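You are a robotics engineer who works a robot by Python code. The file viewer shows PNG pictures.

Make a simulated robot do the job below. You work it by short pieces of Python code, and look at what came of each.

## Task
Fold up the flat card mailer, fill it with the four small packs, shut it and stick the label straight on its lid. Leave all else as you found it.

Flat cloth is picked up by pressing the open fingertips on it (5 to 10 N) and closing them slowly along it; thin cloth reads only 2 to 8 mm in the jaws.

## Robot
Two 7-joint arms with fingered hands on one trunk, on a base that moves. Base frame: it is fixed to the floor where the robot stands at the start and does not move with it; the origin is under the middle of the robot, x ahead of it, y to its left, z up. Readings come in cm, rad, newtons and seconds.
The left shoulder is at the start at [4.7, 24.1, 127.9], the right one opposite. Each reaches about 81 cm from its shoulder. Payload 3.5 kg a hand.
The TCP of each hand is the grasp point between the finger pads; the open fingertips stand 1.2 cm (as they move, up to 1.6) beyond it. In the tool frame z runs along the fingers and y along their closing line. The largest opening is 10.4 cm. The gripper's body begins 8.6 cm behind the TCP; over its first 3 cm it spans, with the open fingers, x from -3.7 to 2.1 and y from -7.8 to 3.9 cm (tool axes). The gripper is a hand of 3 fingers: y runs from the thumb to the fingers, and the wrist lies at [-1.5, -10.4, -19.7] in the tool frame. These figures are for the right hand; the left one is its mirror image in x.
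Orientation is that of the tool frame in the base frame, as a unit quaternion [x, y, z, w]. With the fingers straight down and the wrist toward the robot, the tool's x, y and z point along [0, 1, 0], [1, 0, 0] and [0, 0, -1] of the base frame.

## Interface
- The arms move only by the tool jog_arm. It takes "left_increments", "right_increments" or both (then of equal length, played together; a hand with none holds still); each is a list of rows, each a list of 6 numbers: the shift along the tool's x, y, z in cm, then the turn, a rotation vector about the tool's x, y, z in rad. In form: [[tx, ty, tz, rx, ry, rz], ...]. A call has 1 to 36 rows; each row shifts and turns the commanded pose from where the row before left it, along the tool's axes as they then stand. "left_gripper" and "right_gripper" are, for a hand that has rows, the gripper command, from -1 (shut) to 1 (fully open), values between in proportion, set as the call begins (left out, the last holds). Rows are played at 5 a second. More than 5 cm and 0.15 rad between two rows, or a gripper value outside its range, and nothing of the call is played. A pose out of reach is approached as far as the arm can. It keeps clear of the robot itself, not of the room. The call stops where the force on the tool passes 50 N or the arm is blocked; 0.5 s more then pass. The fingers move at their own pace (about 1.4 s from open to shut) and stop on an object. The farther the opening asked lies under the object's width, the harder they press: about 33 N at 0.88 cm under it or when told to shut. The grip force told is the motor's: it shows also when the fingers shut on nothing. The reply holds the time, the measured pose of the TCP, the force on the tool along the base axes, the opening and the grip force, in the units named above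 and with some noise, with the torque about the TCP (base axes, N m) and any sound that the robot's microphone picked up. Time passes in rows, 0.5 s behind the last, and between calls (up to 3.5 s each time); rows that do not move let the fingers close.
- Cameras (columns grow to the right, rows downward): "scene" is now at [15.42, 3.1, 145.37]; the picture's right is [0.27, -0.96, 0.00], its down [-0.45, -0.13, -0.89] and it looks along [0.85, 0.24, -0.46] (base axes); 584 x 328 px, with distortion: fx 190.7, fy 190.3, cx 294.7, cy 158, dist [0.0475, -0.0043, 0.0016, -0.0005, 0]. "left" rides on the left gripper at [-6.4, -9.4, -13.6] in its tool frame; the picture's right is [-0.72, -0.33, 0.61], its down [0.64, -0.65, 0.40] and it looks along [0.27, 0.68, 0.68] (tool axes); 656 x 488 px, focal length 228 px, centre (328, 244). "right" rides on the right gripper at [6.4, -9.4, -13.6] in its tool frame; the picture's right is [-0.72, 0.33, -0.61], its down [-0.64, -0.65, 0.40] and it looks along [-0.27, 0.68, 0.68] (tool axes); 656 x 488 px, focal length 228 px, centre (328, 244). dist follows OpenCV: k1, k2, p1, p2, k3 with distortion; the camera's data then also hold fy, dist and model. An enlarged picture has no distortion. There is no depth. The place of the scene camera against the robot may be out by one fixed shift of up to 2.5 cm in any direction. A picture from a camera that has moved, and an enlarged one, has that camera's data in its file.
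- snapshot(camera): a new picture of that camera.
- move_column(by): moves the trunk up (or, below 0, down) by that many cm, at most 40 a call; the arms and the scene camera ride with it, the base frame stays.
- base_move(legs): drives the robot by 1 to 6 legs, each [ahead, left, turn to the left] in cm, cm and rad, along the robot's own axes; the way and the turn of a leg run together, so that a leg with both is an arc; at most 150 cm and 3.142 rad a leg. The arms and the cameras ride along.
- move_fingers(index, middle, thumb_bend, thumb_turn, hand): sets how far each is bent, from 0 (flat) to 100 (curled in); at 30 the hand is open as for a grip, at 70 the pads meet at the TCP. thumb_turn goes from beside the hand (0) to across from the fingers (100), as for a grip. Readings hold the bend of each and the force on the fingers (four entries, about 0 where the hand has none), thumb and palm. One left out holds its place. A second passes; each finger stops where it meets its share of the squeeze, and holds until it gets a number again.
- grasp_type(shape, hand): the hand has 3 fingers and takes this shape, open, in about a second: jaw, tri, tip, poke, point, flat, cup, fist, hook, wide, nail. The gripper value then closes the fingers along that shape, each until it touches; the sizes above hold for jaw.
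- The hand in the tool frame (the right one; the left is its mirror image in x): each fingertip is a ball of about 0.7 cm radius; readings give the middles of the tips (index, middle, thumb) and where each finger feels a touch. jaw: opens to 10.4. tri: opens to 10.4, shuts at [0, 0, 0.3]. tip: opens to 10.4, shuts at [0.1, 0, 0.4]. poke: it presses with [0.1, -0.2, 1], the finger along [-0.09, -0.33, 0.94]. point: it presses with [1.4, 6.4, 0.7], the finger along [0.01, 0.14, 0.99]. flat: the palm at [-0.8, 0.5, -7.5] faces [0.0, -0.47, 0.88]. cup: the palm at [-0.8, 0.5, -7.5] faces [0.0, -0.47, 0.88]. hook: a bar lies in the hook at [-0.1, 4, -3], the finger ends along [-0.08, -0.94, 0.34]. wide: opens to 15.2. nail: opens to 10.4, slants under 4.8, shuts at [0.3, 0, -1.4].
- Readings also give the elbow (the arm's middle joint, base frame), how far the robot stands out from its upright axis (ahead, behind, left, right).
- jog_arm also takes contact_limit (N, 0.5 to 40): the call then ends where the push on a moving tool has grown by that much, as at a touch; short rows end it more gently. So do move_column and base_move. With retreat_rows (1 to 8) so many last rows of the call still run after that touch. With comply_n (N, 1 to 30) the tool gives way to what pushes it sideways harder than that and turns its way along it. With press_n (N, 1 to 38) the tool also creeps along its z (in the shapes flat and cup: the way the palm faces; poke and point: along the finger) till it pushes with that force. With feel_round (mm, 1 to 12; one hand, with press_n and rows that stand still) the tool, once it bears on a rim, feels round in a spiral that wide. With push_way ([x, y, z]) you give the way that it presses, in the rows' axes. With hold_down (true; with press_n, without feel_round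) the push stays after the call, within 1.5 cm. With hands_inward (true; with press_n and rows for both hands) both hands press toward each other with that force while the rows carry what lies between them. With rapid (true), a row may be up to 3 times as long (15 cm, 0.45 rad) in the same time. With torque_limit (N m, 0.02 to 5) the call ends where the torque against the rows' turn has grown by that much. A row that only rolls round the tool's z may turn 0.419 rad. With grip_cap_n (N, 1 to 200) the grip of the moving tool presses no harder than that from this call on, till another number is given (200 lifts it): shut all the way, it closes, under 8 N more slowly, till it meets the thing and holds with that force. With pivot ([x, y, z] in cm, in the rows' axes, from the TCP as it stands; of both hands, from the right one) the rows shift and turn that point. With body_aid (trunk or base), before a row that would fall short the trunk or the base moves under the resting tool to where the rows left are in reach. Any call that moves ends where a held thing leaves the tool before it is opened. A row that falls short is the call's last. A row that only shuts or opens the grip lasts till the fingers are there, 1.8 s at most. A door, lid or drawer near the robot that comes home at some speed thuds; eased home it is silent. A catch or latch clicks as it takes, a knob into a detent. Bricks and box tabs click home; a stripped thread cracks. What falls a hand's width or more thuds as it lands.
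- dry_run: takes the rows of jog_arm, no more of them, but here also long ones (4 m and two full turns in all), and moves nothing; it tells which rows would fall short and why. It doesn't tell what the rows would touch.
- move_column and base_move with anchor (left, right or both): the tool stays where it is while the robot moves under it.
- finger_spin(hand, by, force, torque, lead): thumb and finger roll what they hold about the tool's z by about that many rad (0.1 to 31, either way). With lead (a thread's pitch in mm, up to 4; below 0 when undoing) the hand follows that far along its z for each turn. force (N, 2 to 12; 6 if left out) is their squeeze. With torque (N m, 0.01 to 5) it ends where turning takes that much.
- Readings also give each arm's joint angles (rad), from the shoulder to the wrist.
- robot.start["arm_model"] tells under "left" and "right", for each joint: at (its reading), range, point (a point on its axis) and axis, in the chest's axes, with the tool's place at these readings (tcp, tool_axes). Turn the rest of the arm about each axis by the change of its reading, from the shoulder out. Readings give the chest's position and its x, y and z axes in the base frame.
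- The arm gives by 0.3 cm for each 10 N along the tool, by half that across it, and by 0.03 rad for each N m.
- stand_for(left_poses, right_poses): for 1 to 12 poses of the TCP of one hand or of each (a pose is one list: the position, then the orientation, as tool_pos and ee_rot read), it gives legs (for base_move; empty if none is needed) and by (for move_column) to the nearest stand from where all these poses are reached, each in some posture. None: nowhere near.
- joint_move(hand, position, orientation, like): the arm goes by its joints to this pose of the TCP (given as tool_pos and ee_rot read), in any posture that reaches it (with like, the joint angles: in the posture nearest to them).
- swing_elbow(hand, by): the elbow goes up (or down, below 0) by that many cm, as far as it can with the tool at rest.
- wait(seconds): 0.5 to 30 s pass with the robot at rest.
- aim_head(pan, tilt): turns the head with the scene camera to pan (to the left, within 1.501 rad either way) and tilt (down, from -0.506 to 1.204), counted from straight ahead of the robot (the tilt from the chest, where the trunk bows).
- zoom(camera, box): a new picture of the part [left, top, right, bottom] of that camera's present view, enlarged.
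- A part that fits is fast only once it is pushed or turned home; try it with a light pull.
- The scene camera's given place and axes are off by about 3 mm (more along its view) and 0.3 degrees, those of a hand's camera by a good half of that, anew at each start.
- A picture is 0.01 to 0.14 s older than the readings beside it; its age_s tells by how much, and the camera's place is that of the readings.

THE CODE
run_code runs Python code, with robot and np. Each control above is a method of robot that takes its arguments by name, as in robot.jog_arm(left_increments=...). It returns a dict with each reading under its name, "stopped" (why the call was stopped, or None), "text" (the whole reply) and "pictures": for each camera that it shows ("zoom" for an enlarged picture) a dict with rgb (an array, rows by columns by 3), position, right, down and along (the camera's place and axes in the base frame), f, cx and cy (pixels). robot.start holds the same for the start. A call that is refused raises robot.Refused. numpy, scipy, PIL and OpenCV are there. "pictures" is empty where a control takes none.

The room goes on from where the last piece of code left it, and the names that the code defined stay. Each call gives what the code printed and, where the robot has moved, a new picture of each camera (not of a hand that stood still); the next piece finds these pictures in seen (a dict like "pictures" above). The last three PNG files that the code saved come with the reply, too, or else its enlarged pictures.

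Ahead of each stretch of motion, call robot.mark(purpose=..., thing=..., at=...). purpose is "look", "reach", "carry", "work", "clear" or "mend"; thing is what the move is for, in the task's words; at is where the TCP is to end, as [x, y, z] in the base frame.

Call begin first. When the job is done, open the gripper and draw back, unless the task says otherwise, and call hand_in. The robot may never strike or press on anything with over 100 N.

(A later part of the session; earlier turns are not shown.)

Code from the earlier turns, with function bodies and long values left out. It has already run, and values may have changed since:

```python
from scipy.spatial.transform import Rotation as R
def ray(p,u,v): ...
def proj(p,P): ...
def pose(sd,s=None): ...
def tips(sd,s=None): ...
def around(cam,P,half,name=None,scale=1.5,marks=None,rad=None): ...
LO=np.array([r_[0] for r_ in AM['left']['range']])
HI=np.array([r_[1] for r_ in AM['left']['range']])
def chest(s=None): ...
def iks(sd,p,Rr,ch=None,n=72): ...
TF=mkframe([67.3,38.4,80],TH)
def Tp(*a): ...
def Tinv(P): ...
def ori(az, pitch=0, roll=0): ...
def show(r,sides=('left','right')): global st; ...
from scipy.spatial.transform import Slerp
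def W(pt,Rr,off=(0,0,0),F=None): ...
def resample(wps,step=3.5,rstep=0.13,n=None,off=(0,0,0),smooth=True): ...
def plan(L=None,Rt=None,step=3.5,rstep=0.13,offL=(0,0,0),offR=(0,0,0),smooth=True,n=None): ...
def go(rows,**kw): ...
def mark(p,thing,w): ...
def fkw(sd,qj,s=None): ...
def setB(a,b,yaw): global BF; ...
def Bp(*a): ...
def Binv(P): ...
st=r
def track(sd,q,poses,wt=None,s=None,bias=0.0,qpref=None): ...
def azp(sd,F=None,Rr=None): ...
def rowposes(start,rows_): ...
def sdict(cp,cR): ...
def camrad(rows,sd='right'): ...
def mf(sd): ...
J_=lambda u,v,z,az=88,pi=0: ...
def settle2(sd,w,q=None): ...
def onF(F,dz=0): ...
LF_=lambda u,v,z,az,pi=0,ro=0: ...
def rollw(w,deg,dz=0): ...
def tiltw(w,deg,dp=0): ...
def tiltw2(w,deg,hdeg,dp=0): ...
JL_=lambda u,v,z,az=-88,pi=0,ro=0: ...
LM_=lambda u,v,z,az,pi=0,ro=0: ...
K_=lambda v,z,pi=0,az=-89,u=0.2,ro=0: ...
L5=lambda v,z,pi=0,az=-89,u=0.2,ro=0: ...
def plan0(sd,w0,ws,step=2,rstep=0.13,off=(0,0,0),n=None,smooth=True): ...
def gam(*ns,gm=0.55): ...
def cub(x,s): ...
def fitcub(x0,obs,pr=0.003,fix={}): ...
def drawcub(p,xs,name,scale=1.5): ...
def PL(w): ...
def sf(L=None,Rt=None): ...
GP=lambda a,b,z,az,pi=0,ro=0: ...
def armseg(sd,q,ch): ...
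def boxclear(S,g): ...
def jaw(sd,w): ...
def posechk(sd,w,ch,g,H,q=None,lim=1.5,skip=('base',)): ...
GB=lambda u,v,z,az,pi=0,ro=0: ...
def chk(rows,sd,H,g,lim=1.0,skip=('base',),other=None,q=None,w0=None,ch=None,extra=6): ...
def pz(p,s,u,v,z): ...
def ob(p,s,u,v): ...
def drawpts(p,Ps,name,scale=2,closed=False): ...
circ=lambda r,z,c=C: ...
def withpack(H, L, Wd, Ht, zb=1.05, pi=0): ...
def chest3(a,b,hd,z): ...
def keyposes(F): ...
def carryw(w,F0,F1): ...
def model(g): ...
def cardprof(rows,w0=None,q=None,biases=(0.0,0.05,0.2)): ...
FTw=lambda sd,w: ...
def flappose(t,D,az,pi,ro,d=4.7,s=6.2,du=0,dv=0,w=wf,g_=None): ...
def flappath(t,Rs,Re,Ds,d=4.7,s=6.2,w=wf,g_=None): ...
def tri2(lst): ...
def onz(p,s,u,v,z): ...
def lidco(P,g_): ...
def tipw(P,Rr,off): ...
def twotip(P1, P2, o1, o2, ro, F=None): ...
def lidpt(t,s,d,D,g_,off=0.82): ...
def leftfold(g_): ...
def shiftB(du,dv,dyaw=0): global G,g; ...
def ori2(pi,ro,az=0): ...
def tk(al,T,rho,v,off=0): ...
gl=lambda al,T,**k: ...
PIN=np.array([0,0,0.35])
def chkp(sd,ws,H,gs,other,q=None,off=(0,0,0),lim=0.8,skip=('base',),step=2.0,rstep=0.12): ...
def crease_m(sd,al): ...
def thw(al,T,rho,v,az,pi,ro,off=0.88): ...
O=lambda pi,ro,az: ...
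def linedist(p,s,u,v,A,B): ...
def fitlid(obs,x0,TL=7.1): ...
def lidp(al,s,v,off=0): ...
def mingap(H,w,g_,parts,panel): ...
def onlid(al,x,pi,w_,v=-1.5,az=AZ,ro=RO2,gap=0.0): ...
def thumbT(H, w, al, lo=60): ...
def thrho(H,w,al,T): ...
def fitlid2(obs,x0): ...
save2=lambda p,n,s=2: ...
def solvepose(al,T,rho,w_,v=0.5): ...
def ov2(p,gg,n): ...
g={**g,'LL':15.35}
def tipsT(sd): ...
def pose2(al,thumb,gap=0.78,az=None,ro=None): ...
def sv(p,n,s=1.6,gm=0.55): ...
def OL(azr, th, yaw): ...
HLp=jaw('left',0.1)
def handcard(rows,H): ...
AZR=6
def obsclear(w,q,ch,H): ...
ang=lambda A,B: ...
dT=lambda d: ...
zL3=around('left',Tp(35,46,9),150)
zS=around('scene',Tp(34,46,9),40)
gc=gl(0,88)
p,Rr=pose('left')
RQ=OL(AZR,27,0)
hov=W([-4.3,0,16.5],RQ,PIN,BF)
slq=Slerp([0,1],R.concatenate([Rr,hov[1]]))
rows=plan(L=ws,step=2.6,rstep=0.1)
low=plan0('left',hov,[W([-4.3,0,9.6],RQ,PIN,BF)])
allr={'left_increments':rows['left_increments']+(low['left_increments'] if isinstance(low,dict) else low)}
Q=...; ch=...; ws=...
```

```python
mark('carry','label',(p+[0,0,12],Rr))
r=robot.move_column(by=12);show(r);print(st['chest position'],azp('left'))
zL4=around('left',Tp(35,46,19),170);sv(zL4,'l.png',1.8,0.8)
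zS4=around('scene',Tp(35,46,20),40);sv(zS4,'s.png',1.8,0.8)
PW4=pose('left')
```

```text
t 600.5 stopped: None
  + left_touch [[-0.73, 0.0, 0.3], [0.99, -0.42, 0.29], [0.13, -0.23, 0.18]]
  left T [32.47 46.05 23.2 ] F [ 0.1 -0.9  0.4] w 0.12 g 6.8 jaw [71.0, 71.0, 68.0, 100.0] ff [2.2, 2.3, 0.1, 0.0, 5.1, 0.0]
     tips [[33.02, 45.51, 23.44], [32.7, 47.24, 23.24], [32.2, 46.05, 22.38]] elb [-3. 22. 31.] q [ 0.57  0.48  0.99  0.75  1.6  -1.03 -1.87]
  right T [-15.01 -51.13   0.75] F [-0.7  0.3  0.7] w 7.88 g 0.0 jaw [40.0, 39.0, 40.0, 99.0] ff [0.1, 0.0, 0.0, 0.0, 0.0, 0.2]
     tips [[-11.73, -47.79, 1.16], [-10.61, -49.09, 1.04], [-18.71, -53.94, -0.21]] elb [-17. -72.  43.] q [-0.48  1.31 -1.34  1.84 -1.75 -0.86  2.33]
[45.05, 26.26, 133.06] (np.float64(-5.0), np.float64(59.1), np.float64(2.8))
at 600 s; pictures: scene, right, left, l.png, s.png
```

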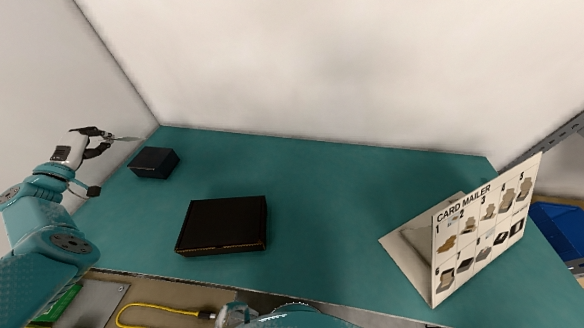

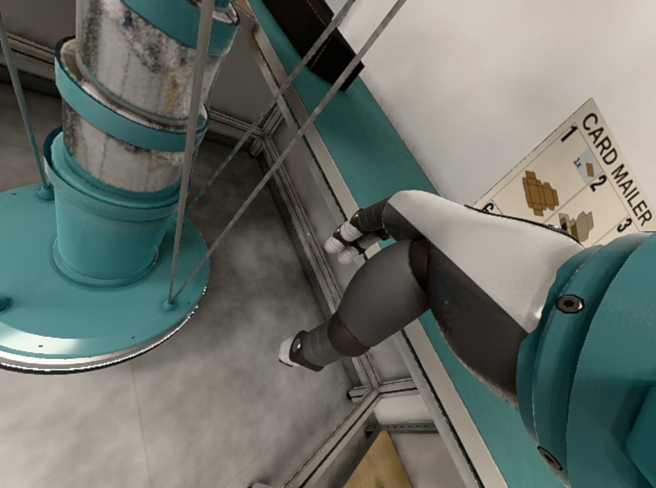

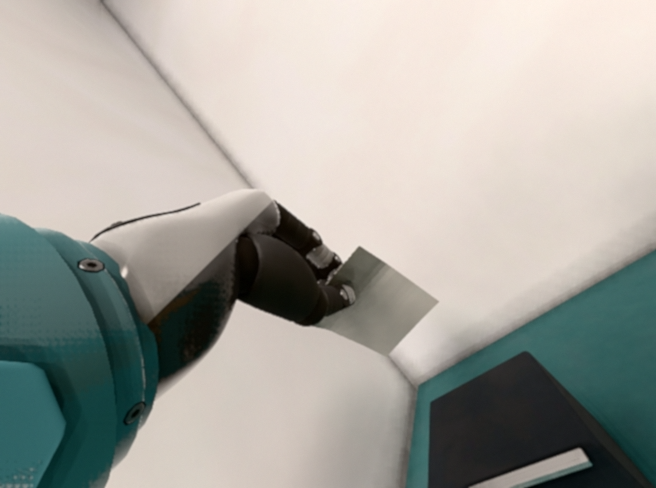

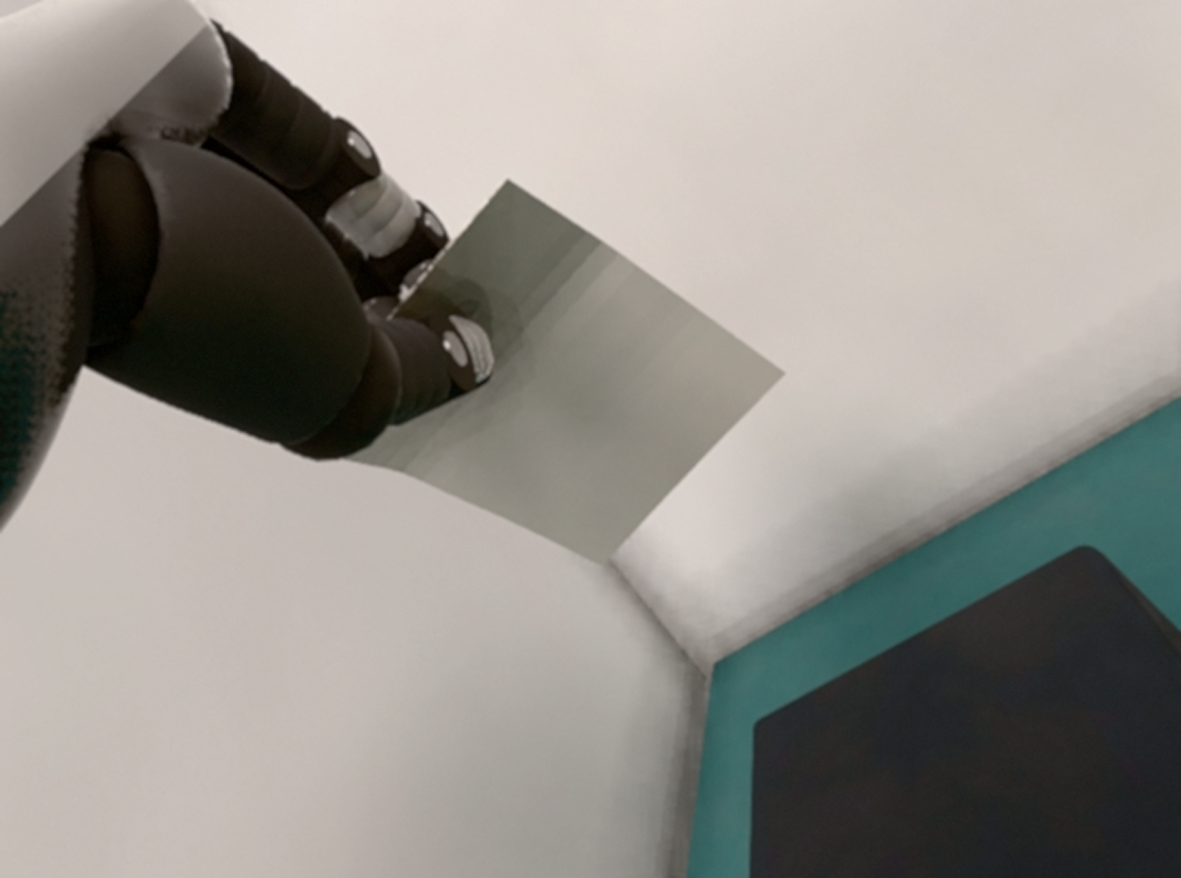

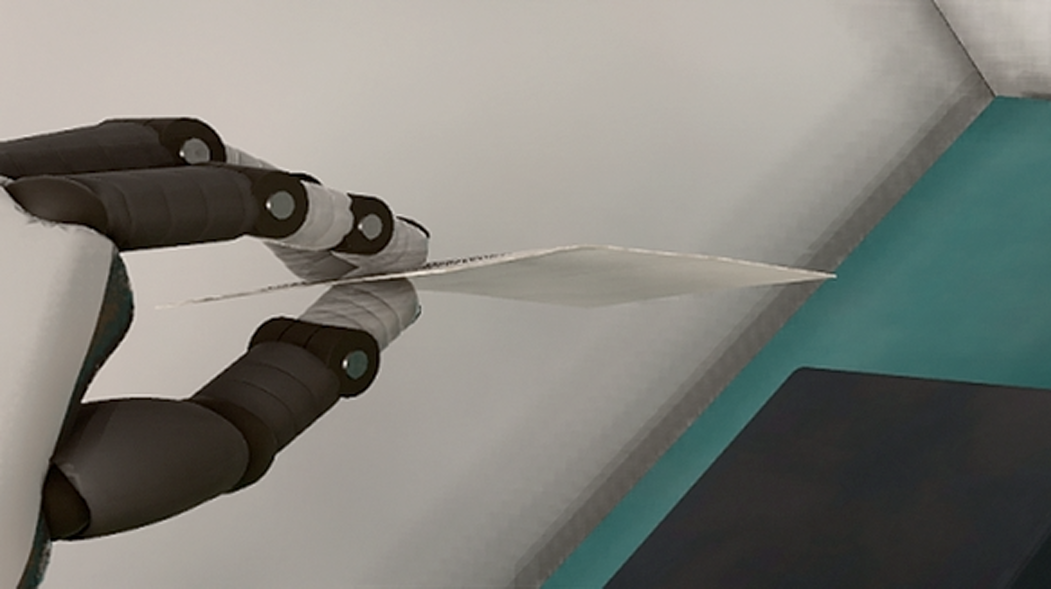

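```python
LH={}
for n,l in dict(fr=[(zL4,1.8,785,373),(zS4,1.8,835,276)],fl=[(zL4,1.8,604,565),(zS4,1.8,590,307)],kink_r=[(zL4,1.8,600,240),(zS4,1.8,580,246)],kink_l=[(zL4,1.8,400,470),(zS4,1.8,330,285)]).items():
    X,e=tri2(l);LH[n]=X;print(n,Tinv(X).round(2),e,PW4[1].inv().apply(X-PW4[0]).round(2))
print('width',np.linalg.norm(LH['fr']-LH['fl']))
# near right corner: where its ray meets the edge seen from the scene camera
o,d=ray(zL4,(508+.5)/1.8-.5,(179+.5)/1.8-.5)
for t in np.arange(14.5,18.1,0.5):
    X=o+d*t;print(t,Tinv(X).round(2),((proj(zS4,X)[0]+.5)*1.8-.5).round(0),round(float(np.linalg.norm(X-LH['fr'])),2))
```

```text
fr [40.02 42.47 16.69] [0.03, 0.03] [-4.55 -1.7   9.41]
fl [39.   49.84 15.64] [0.08, 0.08] [ 2.83 -3.1   9.83]
kink_r [34.95 42.64 22.4 ] [0.07, 0.07] [-3.64  0.58  2.18]
kink_l [34.02 49.9  21.25] [0.1, 0.1] [ 3.6  -0.86  2.71]
width 7.5183763546348
14.5 [30.45 42.07 24.09] [434. 324.] 12.1
15.0 [30.93 42.2  24.17] [441. 307.] 11.77
15.5 [31.41 42.32 24.25] [448. 291.] 11.46
16.0 [31.89 42.45 24.33] [455. 274.] 11.16
16.5 [32.36 42.57 24.41] [462. 258.] 10.87
17.0 [32.84 42.7  24.49] [469. 242.] 10.6
17.5 [33.32 42.82 24.57] [475. 226.] 10.35
18.0 [33.8  42.94 24.65] [482. 210.] 10.11
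at 600 s; pictures: none, as the robot has not moved
```

```python
FRt=PW4[1].inv().apply(LH['fr']-PW4[0]);FLt=PW4[1].inv().apply(LH['fl']-PW4[0])
def handfor(FRt,FLt,pitch):
    e=(FLt-FRt)/np.linalg.norm(FLt-FRt)
    R0=ori(0,pitch,0);Q=R.align_vectors([[0,1,0]],[R0.apply(e)])[0]
    return Q*R0
FM=(FRt+FLt)/2
RQ=handfor(FRt,FLt,60);print(azp('left',BF,BF[1]*RQ) if False else (RQ*ori(0,0,0).inv()).as_euler('ZXY',degrees=True),'far mid from TCP',RQ.apply(FM).round(2))
ZL=7.87
hov=W([5.65,0,ZL+1.6],RQ,FM,BF);print('hover TCP',Binv(hov[0]).round(2))
p,Rr=pose('left');slq=Slerp([0,1],R.concatenate([Rr,hov[1]]))
ws=[(Tp(28.5,37,22),slq([0.2])[0]),(Tp(20,18,20),slq([0.7])[0]),hov]
rows=plan(L=ws,step=2.6,rstep=0.1)
low=plan0('left',hov,[W([-4.3,0,9.6],RQ,PIN,BF)])
allr={'left_increments':rows['left_increments']+(low['left_increments'] if isinstance(low,dict) else low)}
camrad(allr,'left')
print(len(rows['left_increments']),robot.dry_run(**allr)['text'])
for b in (0.0,0.05,0.2):
    Q=track('left',st['left_joint angles'],rowposes(pose('left'),allr['left_increments']),bias=b);ch=chest()
    print(b,[Tinv(fkw('left',x,sdict(*ch))[2][3]).round(0).tolist() for x in Q[::4]],np.minimum(Q-LO,HI-Q).min().round(2),Q[-1].round(2))
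```

```text
[ -2.58  10.88 -59.75] far mid from TCP [ 7.11  0.14 -6.96]
hover TCP [-1.46 -0.14 16.43]
cam radius min 22.0, z min 6.9
17 left hand would fall short: row 15, 17, 18, 19, 20, 21 (row 15: the arm would meet the robot's body; short by 0.8 cm and 0.0 rad; another posture of the arm reaches the last pose; with body_aid the robot looks for a place from which the rows are in reach)
left fingertips at the last pose, as now bent (base frame): [[81.1, 40.1, 90.0], [81.3, 41.9, 90.1], [80.5, 41.1, 89.0]]
0.0 [[-4.0, 19.0, 29.0], [-9.0, 10.0, 24.0], [-14.0, 0.0, 23.0], [-22.0, -5.0, 25.0], [-30.0, -7.0, 29.0], [-29.0, -6.0, 28.0]] 0.0 [-0.55 -0.4   0.4   1.71  2.4  -0.8  -2.79]
0.05 [[-4.0, 19.0, 29.0], [-9.0, 10.0, 24.0], [-15.0, 1.0, 23.0], [-22.0, -5.0, 25.0], [-30.0, -7.0, 29.0], [-29.0, -6.0, 28.0]] 0.0 [-0.55 -0.4   0.41  1.71  2.38 -0.81 -2.78]
0.2 [[-4.0, 19.0, 29.0], [-10.0, 10.0, 24.0], [-17.0, 2.0, 23.0], [-22.0, -5.0, 25.0], [-30.0, -6.0, 29.0], [-29.0, -6.0, 28.0]] 0.0 [-0.53 -0.4   0.44  1.71  2.34 -0.83 -2.75]
at 600 s; pictures: scene
```

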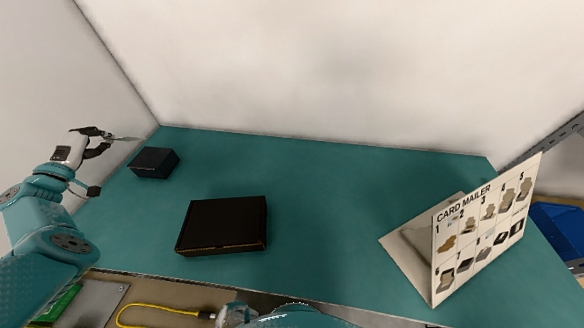

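```python
ch=chest();qn=np.array(st['left_joint angles'])
sols,d=iks('left',*pose('left'),ch,n=36)
sols=[s for s in sols if s[0][5]<0 and s[0][4]>-0.5 and abs(s[0][0])<2]
ps=rowposes(pose('left'),allr['left_increments'])
for q0,E,m in sols:
    E=Tinv(E)
    if E[1]<21: continue
    Q=track('left',q0,ps,bias=0.03)
    print(E.round(0),q0.round(1),'->',Q[-1].round(1),Tinv(fkw('left',Q[-1],sdict(*ch))[2][3]).round(0),'m%.2f'%np.minimum(Q-LO,HI-Q).min(),'maxstep %.2f'%np.abs(np.diff(Q,axis=0)).max())
print()
for s in iks('left',*ps[-1],ch,n=36)[0]:
    if s[2]>0.05: print(Tinv(s[1]).round(0),s[0].round(2),round(s[2],2))
```

```text
[-9. 27. 33.] [ 0.3  0.8  0.2  0.8  2.7 -0.7 -2.1] -> [-0.5 -0.4  0.4  1.7  2.4 -0.8 -2.8] [-29.  -6.  28.] m0.00 maxstep 0.18
[ 4. 25. 42.] [ 1.3  0.6  2.5  0.8 -0.1 -1.5 -2.4] -> [ 0.8 -0.4  2.6  1.7  1.1 -2.  -2.6] [ 3. -4. 31.] m0.00 maxstep 0.16
[ 5. 24. 41.] [ 1.2  0.5  2.4  0.8  0.  -1.5 -2.3] -> [ 0.8 -0.4  2.6  1.7  1.1 -2.  -2.6] [ 3. -4. 31.] m0.00 maxstep 0.16
[ 5. 23. 40.] [ 1.2  0.5  2.2  0.8  0.2 -1.5 -2.2] -> [ 0.8 -0.4  2.6  1.7  1.1 -2.  -2.6] [ 3. -4. 31.] m0.00 maxstep 0.16
[ 4. 22. 39.] [ 1.1  0.5  2.1  0.8  0.4 -1.4 -2.2] -> [ 0.8 -0.4  2.6  1.7  1.1 -2.  -2.6] [ 3. -4. 31.] m0.00 maxstep 0.16
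[ 4. 21. 37.] [ 1.   0.4  2.   0.8  0.5 -1.4 -2.1] -> [ 0.8 -0.4  2.6  1.7  1.1 -2.  -2.6] [ 3. -4. 31.] m0.00 maxstep 0.20
[ 3. 21. 36.] [ 1.   0.4  1.8  0.8  0.7 -1.4 -2. ] -> [ 0.8 -0.4  2.6  1.7  1.1 -2.  -2.6] [ 3. -4. 31.] m0.00 maxstep 0.26
[-2. 21. 32.] [ 0.6  0.4  1.1  0.8  1.4 -1.1 -1.9] -> [-0.5 -0.4  0.4  1.7  2.4 -0.8 -2.8] [-29.  -6.  28.] m0.00 maxstep 0.18
[-3. 22. 31.] [ 0.6  0.5  1.   0.8  1.6 -1.  -1.9] -> [-0.5 -0.4  0.4  1.7  2.4 -0.8 -2.8] [-29.  -6.  28.] m0.00 maxstep 0.18
[-4. 22. 31.] [ 0.5  0.5  0.9  0.8  1.7 -1.  -1.9] -> [-0.5 -0.4  0.4  1.7  2.4 -0.8 -2.8] [-29.  -6.  28.] m0.00 maxstep 0.18
[-5. 23. 31.] [ 0.5  0.5  0.7  0.8  1.9 -0.9 -1.9] -> [-0.5 -0.4  0.4  1.7  2.4 -0.8 -2.8] [-29.  -6.  28.] m0.00 maxstep 0.18
[-6. 24. 31.] [ 0.4  0.6  0.6  0.8  2.1 -0.8 -1.9] -> [-0.5 -0.4  0.4  1.7  2.4 -0.8 -2.8] [-29.  -6.  28.] m0.00 maxstep 0.18
[-7. 25. 32.] [ 0.4  0.6  0.5  0.8  2.3 -0.8 -2. ] -> [-0.5 -0.4  0.4  1.7  2.4 -0.8 -2.8] [-29.  -6.  28.] m0.00 maxstep 0.18
[-8. 26. 32.] [ 0.3  0.7  0.3  0.8  2.5 -0.7 -2. ] -> [-0.5 -0.4  0.4  1.7  2.4 -0.8 -2.8] [-29.  -6.  28.] m0.00 maxstep 0.18

[-33.   4.  28.] [-0.63 -0.   -0.01  1.71  0.09  0.66 -0.28] 0.4
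[-33.   8.  28.] [-0.62  0.12 -0.13  1.71 -2.78 -0.69  2.65] 0.09
[-33.   8.  28.] [-0.62  0.12 -0.13  1.71  0.37  0.69 -0.49] 0.52
[-32.  11.  28.] [-0.6   0.25 -0.25  1.71 -2.53 -0.75  2.47] 0.33
[-32.  11.  28.] [-0.6   0.25 -0.25  1.71  0.61  0.75 -0.67] 0.56
[-31.  14.  28.] [-0.55  0.37 -0.38  1.71 -2.32 -0.84  2.32] 0.54
[-31.  14.  28.] [-0.55  0.37 -0.38  1.71  0.82  0.84 -0.82] 0.6
[-29.  17.  28.] [-0.49  0.48 -0.53  1.71 -2.14 -0.95  2.22] 0.66
[-29.  17.  28.] [-0.49  0.48 -0.53  1.71  1.    0.95 -0.92] 0.66
[-27.  20.  29.] [-0.41  0.59 -0.69  1.71 -1.99 -1.07  2.14] 0.74
[-27.  20.  29.] [-0.41  0.59 -0.69  1.71  1.15  1.07 -1.  ] 0.74
[-24.  22.  29.] [-0.3   0.68 -0.88  1.71 -1.86 -1.2   2.09] 0.8
[-24.  22.  29.] [-0.3   0.68 -0.88  1.71  1.28  1.2  -1.05] 0.8
[-24.  22.  29.] [ 2.84  2.47  2.26  1.71 -1.86 -1.2   2.09] 0.1
[-24.  22.  29.] [ 2.84  2.47  2.26  1.71  1.28  1.2  -1.05] 0.1
[-21.  24.  29.] [-0.16  0.75 -1.09  1.71 -1.74 -1.33  2.06] 0.68
[-21.  24.  29.] [-0.16  0.75 -1.09  1.71  1.4   1.33 -1.09] 0.68
[-18.  25.  30.] [ 0.01  0.79 -1.32  1.71 -1.63 -1.46  2.04] 0.54
[-18.  25.  30.] [ 0.01  0.79 -1.32  1.71  1.51  1.46 -1.1 ] 0.54
[-14.  25.  30.] [ 0.19  0.81 -1.57  1.71 -1.52 -1.6   2.04] 0.41
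[-14.  25.  30.] [ 0.19  0.81 -1.57  1.71  1.62  1.6  -1.1 ] 0.41
[-11.  25.  31.] [ 0.37  0.79 -1.82  1.71 -1.41 -1.74  2.05] 0.27
[-11.  25.  31.] [ 0.37  0.79 -1.82  1.71  1.73  1.74 -1.09] 0.27
[-7. 24. 31.] [ 0.53  0.74 -2.06  1.71 -1.3  -1.87  2.08] 0.14
[-7. 24. 31.] [ 0.53  0.74 -2.06  1.71  1.85  1.87 -1.06] 0.14
[-31.  -3.  28.] [-0.6  -0.26  0.24  1.71 -0.46  0.71  0.15] 0.15
[-32.   1.  28.] [-0.62 -0.13  0.11  1.71 -0.2   0.66 -0.05] 0.27
at 600 s; pictures: none, as the robot has not moved
```

```python
hov2=W([5.65,0,ZL+4.0],RQ,FM,BF)
sols=[s for s in iks('left',*hov2,ch,n=72)[0] if s[0][5]>0 and abs(s[0][0])<1.5 and s[2]>0.2]
for s in sols[::2]: print(Tinv(s[1]).round(0),s[0].round(2),round(s[2],2))
qt=min(sols,key=lambda s:abs(s[0][4]-0.75))[0];print('target',qt.round(2))
for f in np.linspace(0,1,11):
    q=qn+(qt-qn)*f;P,Rm,J=fkw('left',q,sdict(*ch))[:3];Rm=Rm if isinstance(Rm,R) else R.from_matrix(Rm)
    print(round(f,1),Tinv(P).round(0),'far',Tinv(P+Rm.apply(FM)).round(0),'elbow',Tinv(J[3]).round(0),((TF[1].inv()*Rm)*ori(0,0,0).inv()).as_euler('ZXY',degrees=True).round(0))
```

```text
[-34.   4.  28.] [-0.67 -0.   -0.    2.09  0.17  0.32 -0.36] 0.4
[-34.   8.  29.] [-0.67  0.14 -0.1   2.09  0.64  0.39 -0.77] 0.42
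[-33.  12.  29.] [-0.64  0.29 -0.2   2.09  0.95  0.5  -1.03] 0.42
[-32.  16.  29.] [-0.6   0.43 -0.31  2.09  1.15  0.63 -1.18] 0.42
[-30.  20.  30.] [-0.54  0.56 -0.44  2.09  1.29  0.78 -1.26] 0.42
[-27.  23.  31.] [-0.46  0.69 -0.58  2.09  1.4   0.93 -1.3 ] 0.42
[-24.  25.  31.] [-0.33  0.81 -0.77  2.09  1.49  1.09 -1.33] 0.42
[-20.  27.  32.] [-0.16  0.9  -0.99  2.09  1.57  1.24 -1.33] 0.42
[-17.  28.  33.] [ 0.06  0.96 -1.26  2.09  1.65  1.4  -1.33] 0.42
[-13.  29.  35.] [ 0.31  0.98 -1.57  2.09  1.73  1.55 -1.31] 0.42
[-9. 29. 36.] [ 0.57  0.96 -1.88  2.09  1.81  1.7  -1.28] 0.3
[-34.   0.  29.] [-0.67 -0.15  0.09  2.09 -0.37  0.34  0.12] 0.26
target [-0.66  0.22 -0.15  2.09  0.81  0.44 -0.92]
0.0 [32. 46. 23.] far [39. 46. 16.] elbow [-3. 22. 31.] [  5.   3. -59.]
0.1 [31. 46. 19.] far [36. 47. 10.] elbow [-5. 21. 30.] [  7.   8. -49.]
0.2 [29. 45. 15.] far [34. 47.  6.] elbow [-8. 20. 28.] [  8.  14. -41.]
0.3 [28. 44. 13.] far [31. 46.  4.] elbow [-11.  19.  27.] [  8.  19. -36.]
0.4 [27. 41. 11.] far [30. 44.  2.] elbow [-14.  18.  26.] [  8.  24. -34.]
0.5 [26. 37. 10.] far [29. 41.  1.] elbow [-17.  17.  25.] [  7.  28. -35.]
0.6 [25. 31. 10.] far [28. 36.  1.] elbow [-20.  15.  25.] [  7.  29. -37.]
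0.7 [23. 25. 10.] far [27. 29.  2.] elbow [-24.  14.  25.] [  7.  28. -42.]
0.8 [21. 19. 12.] far [26. 22.  4.] elbow [-27.  13.  26.] [  7.  25. -48.]
0.9 [18. 13. 15.] far [24. 15.  7.] elbow [-30.  12.  27.] [  7.  19. -54.]
1.0 [15.  7. 19.] far [22.  9. 12.] elbow [-34.  10.  29.] [  8.  11. -60.]
at 600 s; pictures: none, as the robot has not moved
```

```python
hov=W([5.65,0,ZL+2.2],RQ,FM,BF)
def carry(p1,p2,p3,r2=12):
    return [W([29.5,40,23],ori(6,p1,7),[0,0,0]),W([24,26,22],ori(7,p2,r2),[0,0,0]),W([18,13,20.5],ori(7.5,p3,r2),[0,0,0]),hov]
res={}
for key in ((45,35,42,12),(42,28,36,12),(40,22,30,12),(42,30,40,22),(48,40,46,20)):
    rows=plan(L=carry(*key),step=2.4,rstep=0.1)
    low=plan0('left',hov,[W([-4.3,0,9.6],RQ,PIN,BF)])
    allr={'left_increments':rows['left_increments']+(low['left_increments'] if isinstance(low,dict) else low)}
    ps=rowposes(pose('left'),allr['left_increments'])
    print(key,len(rows['left_increments']),robot.dry_run(**allr)['text'].split('\n')[0][:170])
    for b in (0.02,0.1):
        Q=track('left',qn,ps,bias=b);print('    ',Q[-1].round(1),Tinv(fkw('left',Q[-1],sdict(*ch))[2][3]).round(0),'m%.2f'%np.minimum(Q-LO,HI-Q).min(),'maxstep %.2f'%np.abs(np.diff(Q,axis=0)).max())
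    res[key]=rows
```

```text
(45, 35, 42, 12) 19 every row is in reach
     [-0.6  0.3 -0.3  1.7  0.7  0.8 -0.7] [-32.  12.  28.] m0.16 maxstep 0.33
     [-0.6 -0.   0.   1.7  0.   0.7 -0.2] [-33.   4.  28.] m0.20 maxstep 0.23
(42, 28, 36, 12) 20 every row is in reach
     [-0.6  0.2 -0.2  1.7  0.4  0.7 -0.5] [-33.   8.  28.] m0.15 maxstep 0.26
     [-0.6 -0.1  0.   1.7 -0.   0.7 -0.2] [-33.   2.  28.] m0.15 maxstep 0.23
(40, 22, 30, 12) 21 every row is in reach
     [-0.6  0.1 -0.1  1.7  0.3  0.7 -0.4] [-33.   6.  28.] m0.11 maxstep 0.23
     [-0.6 -0.1  0.1  1.7 -0.1  0.7 -0.1] [-33.   2.  28.] m0.11 maxstep 0.23
(42, 30, 40, 22) 20 every row is in reach
     [-0.6  0.2 -0.2  1.7  0.4  0.7 -0.5] [-33.   8.  28.] m0.17 maxstep 0.22
     [-0.6 -0.1  0.   1.7 -0.   0.7 -0.2] [-33.   3.  28.] m0.18 maxstep 0.22
(48, 40, 46, 20) 19 every row is in reach
     [-0.6  0.3 -0.3  1.7  0.8  0.8 -0.8] [-31.  13.  28.] m0.16 maxstep 0.33
     [-0.6  0.  -0.   1.7  0.1  0.7 -0.3] [-33.   4.  28.] m0.24 maxstep 0.21
at 600 s; pictures: scene
```

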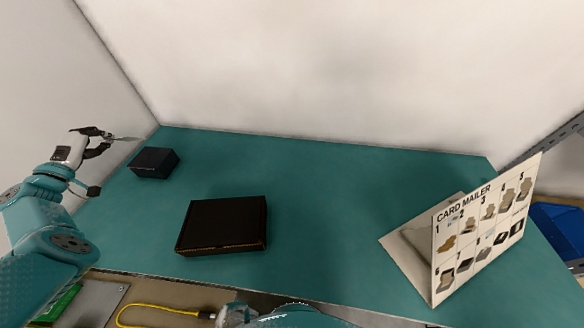

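```python
rows=res[(45,35,42,12)]
print('far end z',[round(float(Tinv(w[0]+w[1].apply(FM))[2]),1) for w in rowposes(pose('left'),rows['left_increments'])])
mark('carry','label',hov)
r=go(rows)
print(azp('left'),Binv(pose('left')[0]),Binv(hov[0]))
zS5=around('scene',Bp(0,0,10),58);sv(zS5,'s.png',2,0.7)
pL5=robot.snapshot(camera='left')['pictures']['left'];sv(pL5,'l.png',2,0.7)
zR5=around('right',Bp(2,0,10),60);sv(zR5,'r.png',1.6,0.7)
```

```text
far end z [15.5, 15.0, 14.4, 14.2, 14.0, 13.7, 13.4, 13.2, 12.9, 12.7, 12.6, 12.5, 12.4, 12.2, 12.0, 11.7, 11.4, 10.8, 10.1]
t 604.9 stopped: None
  + left_touch [[-0.77, 0.03, 0.31], [0.97, -0.42, 0.3], [0.21, -0.19, 0.24]]
  + left joints allow a turn about the tool's z of [3.491, -0.175]
  left T [14.82  7.33 17.29] F [-0.3  0.1 -1. ] w 0.06 g 7.4 jaw [71.0, 71.0, 68.0, 100.0] ff [2.3, 2.1, 0.0, 0.0, 4.7, 0.0]
     tips [[15.39, 6.79, 17.45], [15.0, 8.52, 17.5], [14.55, 7.45, 16.48]] elb [-34.   5.  28.] q [-0.65  0.02 -0.02  2.01  0.22  0.39 -0.4 ]
(np.float64(-2.5), np.float64(60.0), np.float64(11.0)) [-1.46 -0.1  17.29] [-1.46 -0.14 17.03]
at 605 s; pictures: scene, left, s.png, l.png, r.png
```

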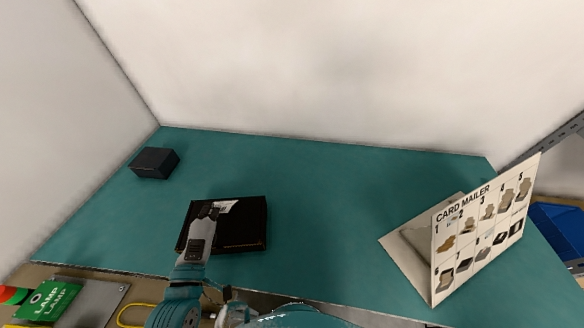

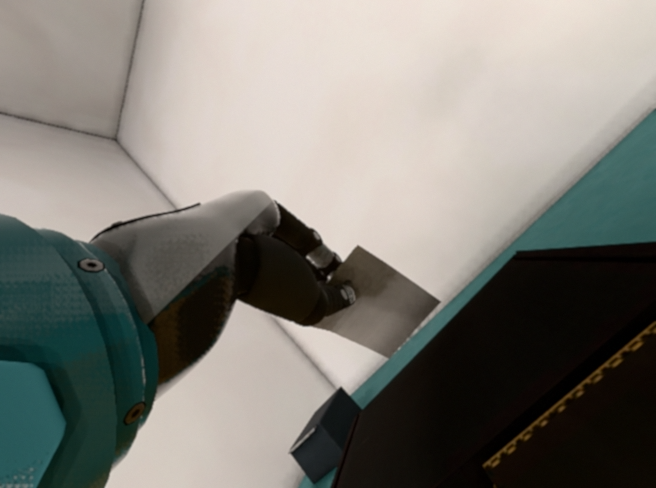

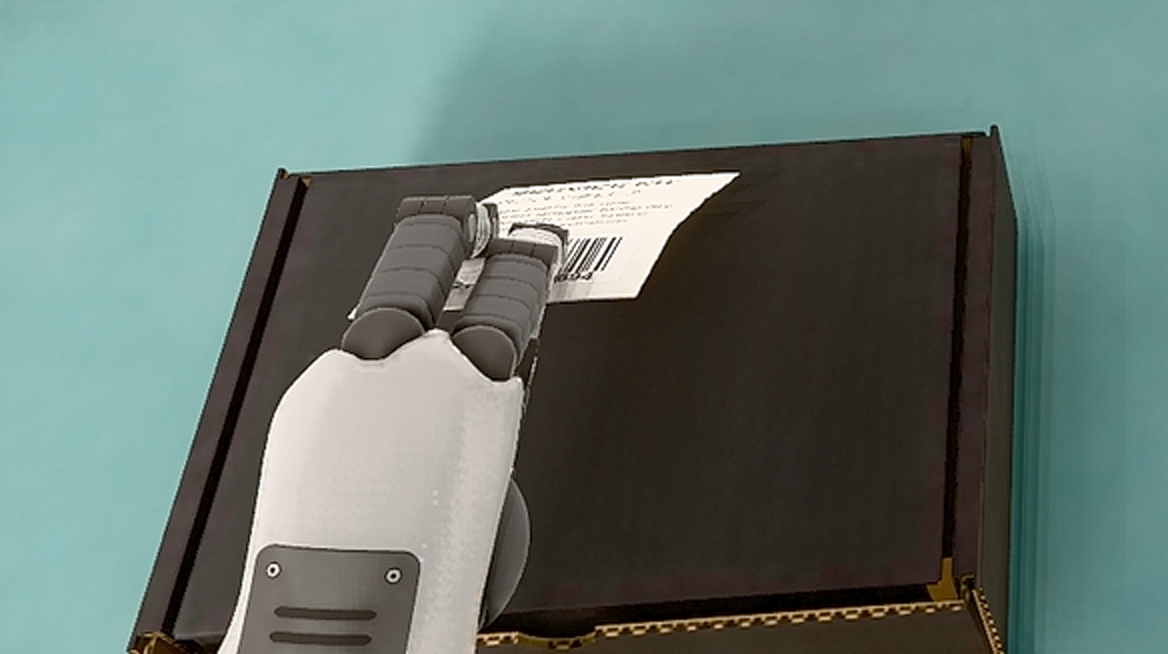

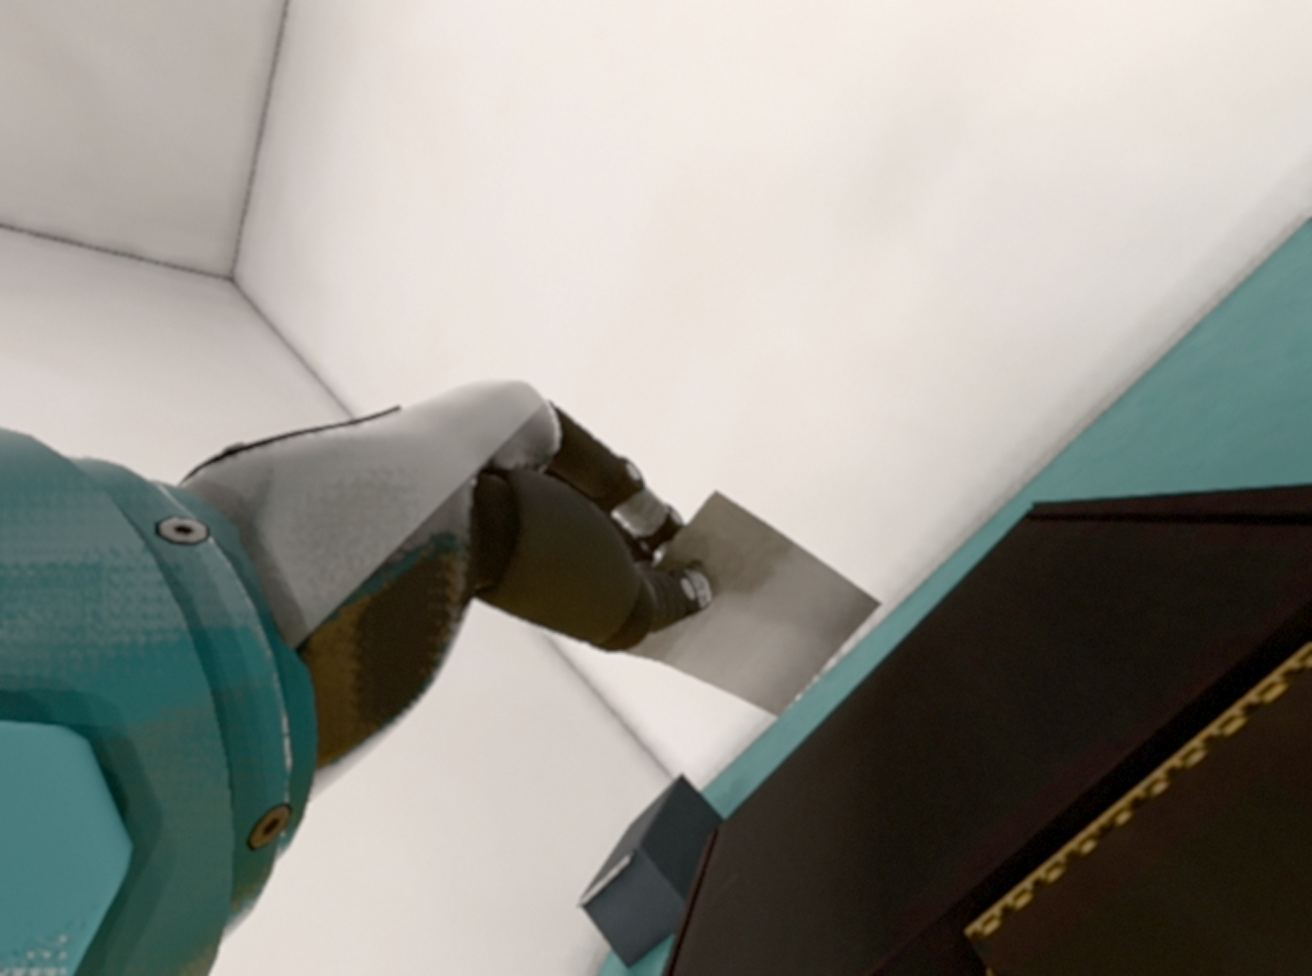

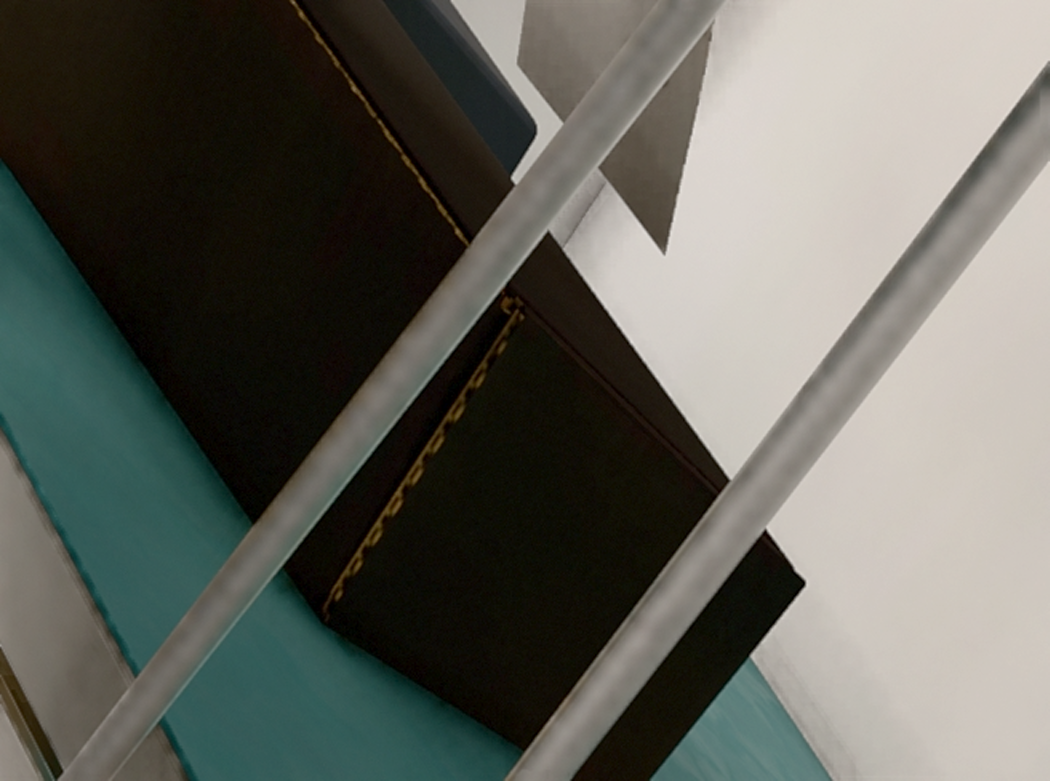

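```python
for n,l in dict(fr=[(zS5,2,739,172),(pL5,2,881,604),(zR5,1.6,666,255)],fl=[(zS5,2,503,188),(pL5,2,778,717),(zR5,1.6,517,63)]).items():
    X,e=tri2(l);LH[n]=X;X2,_=tri2([l[0],l[2]]);X3,_=tri2(l[:2]);print(n,Binv(X).round(2),e,Binv(X2).round(2),Binv(X3).round(2))
p,Rr=pose('left');print('model',Binv(p+Rr.apply(FRt)).round(2),Binv(p+Rr.apply(FLt)).round(2))
L2={k:onz(zS5,2,*uv,7.87) for k,uv in dict(rl=(310,174),rr=(960,136),fr=(941,583)).items()};print({k:v.round(2).tolist() for k,v in L2.items()},ang(L2['rr'],L2['rl'])-90,ang(L2['fr'],L2['rr']))
for z in (10.0,10.3): 
    a,b=onz(zS5,2,739,172,z),onz(zS5,2,503,188,z);print(z,a.round(2),b.round(2),ang(a,b)-90)
a,b=onz(zS5,2,637,296,17.9),onz(zS5,2,347,318,17.9);print(a.round(2),b.round(2),ang(a,b)-90)
for n,l in dict(rr=[(zS5,2,995,126),(pL5,2,1032,502),(zR5,1.6,805,583)],rl=[(zS5,2,281,169),(pL5,2,722,822)]).items():
    X,e=tri2(l);print(n,Binv(X).round(2),e)
```

```text
fr [ 5.29 -4.   10.09] [0.19, 0.13, 0.14] [ 5.27 -4.05 10.03] [ 5.34 -4.04 10.14]
fl [5.27 3.57 9.96] [0.07, 0.12, 0.19] [5.32 3.68 9.88] [ 5.32  3.51 10.03]
model [ 5.68 -3.69 10.35] [ 5.67  3.82 10.37]
{'rl': [7.55, 11.19, 7.87], 'rr': [7.52, -11.07, 7.87], 'fr': [-7.59, -11.23, 7.87]} -0.08287817833218014 0.5876851843489446
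10.0 [ 5.39 -4.15 10.  ] [ 5.33  3.55 10.  ] 0.49396126226645265
10.3 [ 5.22 -4.24 10.3 ] [ 5.16  3.42 10.3 ] 0.49396126226641
[-2.79 -4.12 17.9 ] [-2.9  3.6 17.9] 0.8080449543986816
rr [  7.86 -12.03   7.93] [0.25, 0.23, 0.11]
rl [ 7.98 11.76  7.92] [0.49, 0.49]
at 605 s; pictures: none, as the robot has not moved
```

```python
p,Rr=pose('left');Rr2=BF[1]*R.from_euler('z',-0.3,degrees=True)*BF[1].inv()*Rr
ws=[(Bp(-1.13,0.25,15.9),Rr2),(Bp(-1.2,0.25,15.0),Rr2),(Bp(-2.7,0.25,13.17),Rr2),(Bp(-3.52,0.25,11.37),Rr2),(Bp(-3.85,0.25,9.9),Rr2)]
rows=plan(L=ws,step=0.8)
chk(rows,'left',HLp,gc,0.5);camrad(rows,'left')
d=robot.dry_run(**rows)['text'];print(d)
if d.startswith('every'):
    mark('carry','label',ws[-1])
    r=go(rows,contact_limit=4)
    print(Binv(pose('left')[0]),Binv(tips('left')).round(2))
    zS6=around('scene',Bp(0,0,8),58);sv(zS6,'s.png',2,0.7)
    zL6=around('left',Bp(-1,0,9),150);sv(zL6,'l.png',1.8,0.7)
    zR6=around('right',Bp(0,0,9),45);sv(zR6,'r.png',1.6,0.7)
```

```text
left rows 11 card 99.0 armbox 12.9 margin 0.42 err -0.0 end [-0.61  0.04 -0.03  1.7   0.16  0.65 -0.32] [-32.   5.  27.]
cam radius min 22.7, z min 7.0
every row is in reach
left fingertips at the last pose, as now bent (base frame): [[81.8, 40.2, 89.9], [82.0, 42.0, 89.9], [81.3, 41.2, 88.9]]
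t 608.7 stopped: None
  + left_touch [[-0.69, -0.03, 0.3], [1.01, -0.4, 0.32], [0.08, -0.21, 0.25]]
  + left joints allow a turn about the tool's z of [3.84, -0.349]
  left T [12.4   7.07  9.7 ] F [ 0.4 -0.7  0.1] w 0.06 g 7.1 jaw [71.0, 71.0, 68.0, 100.0] ff [2.3, 2.0, 0.0, 0.0, 4.5, 0.0]
     tips [[12.97, 6.53, 9.87], [12.58, 8.25, 9.91], [12.12, 7.18, 8.89]] elb [-32.   6.  27.] q [-0.6   0.05 -0.05  1.7   0.21  0.66 -0.36]
[-3.89  0.06  9.7 ] [[-3.42 -0.57  9.87]
 [-3.5   1.2   9.91]
 [-4.14  0.22  8.89]]
at 609 s; pictures: scene, left, s.png, l.png, r.png
```

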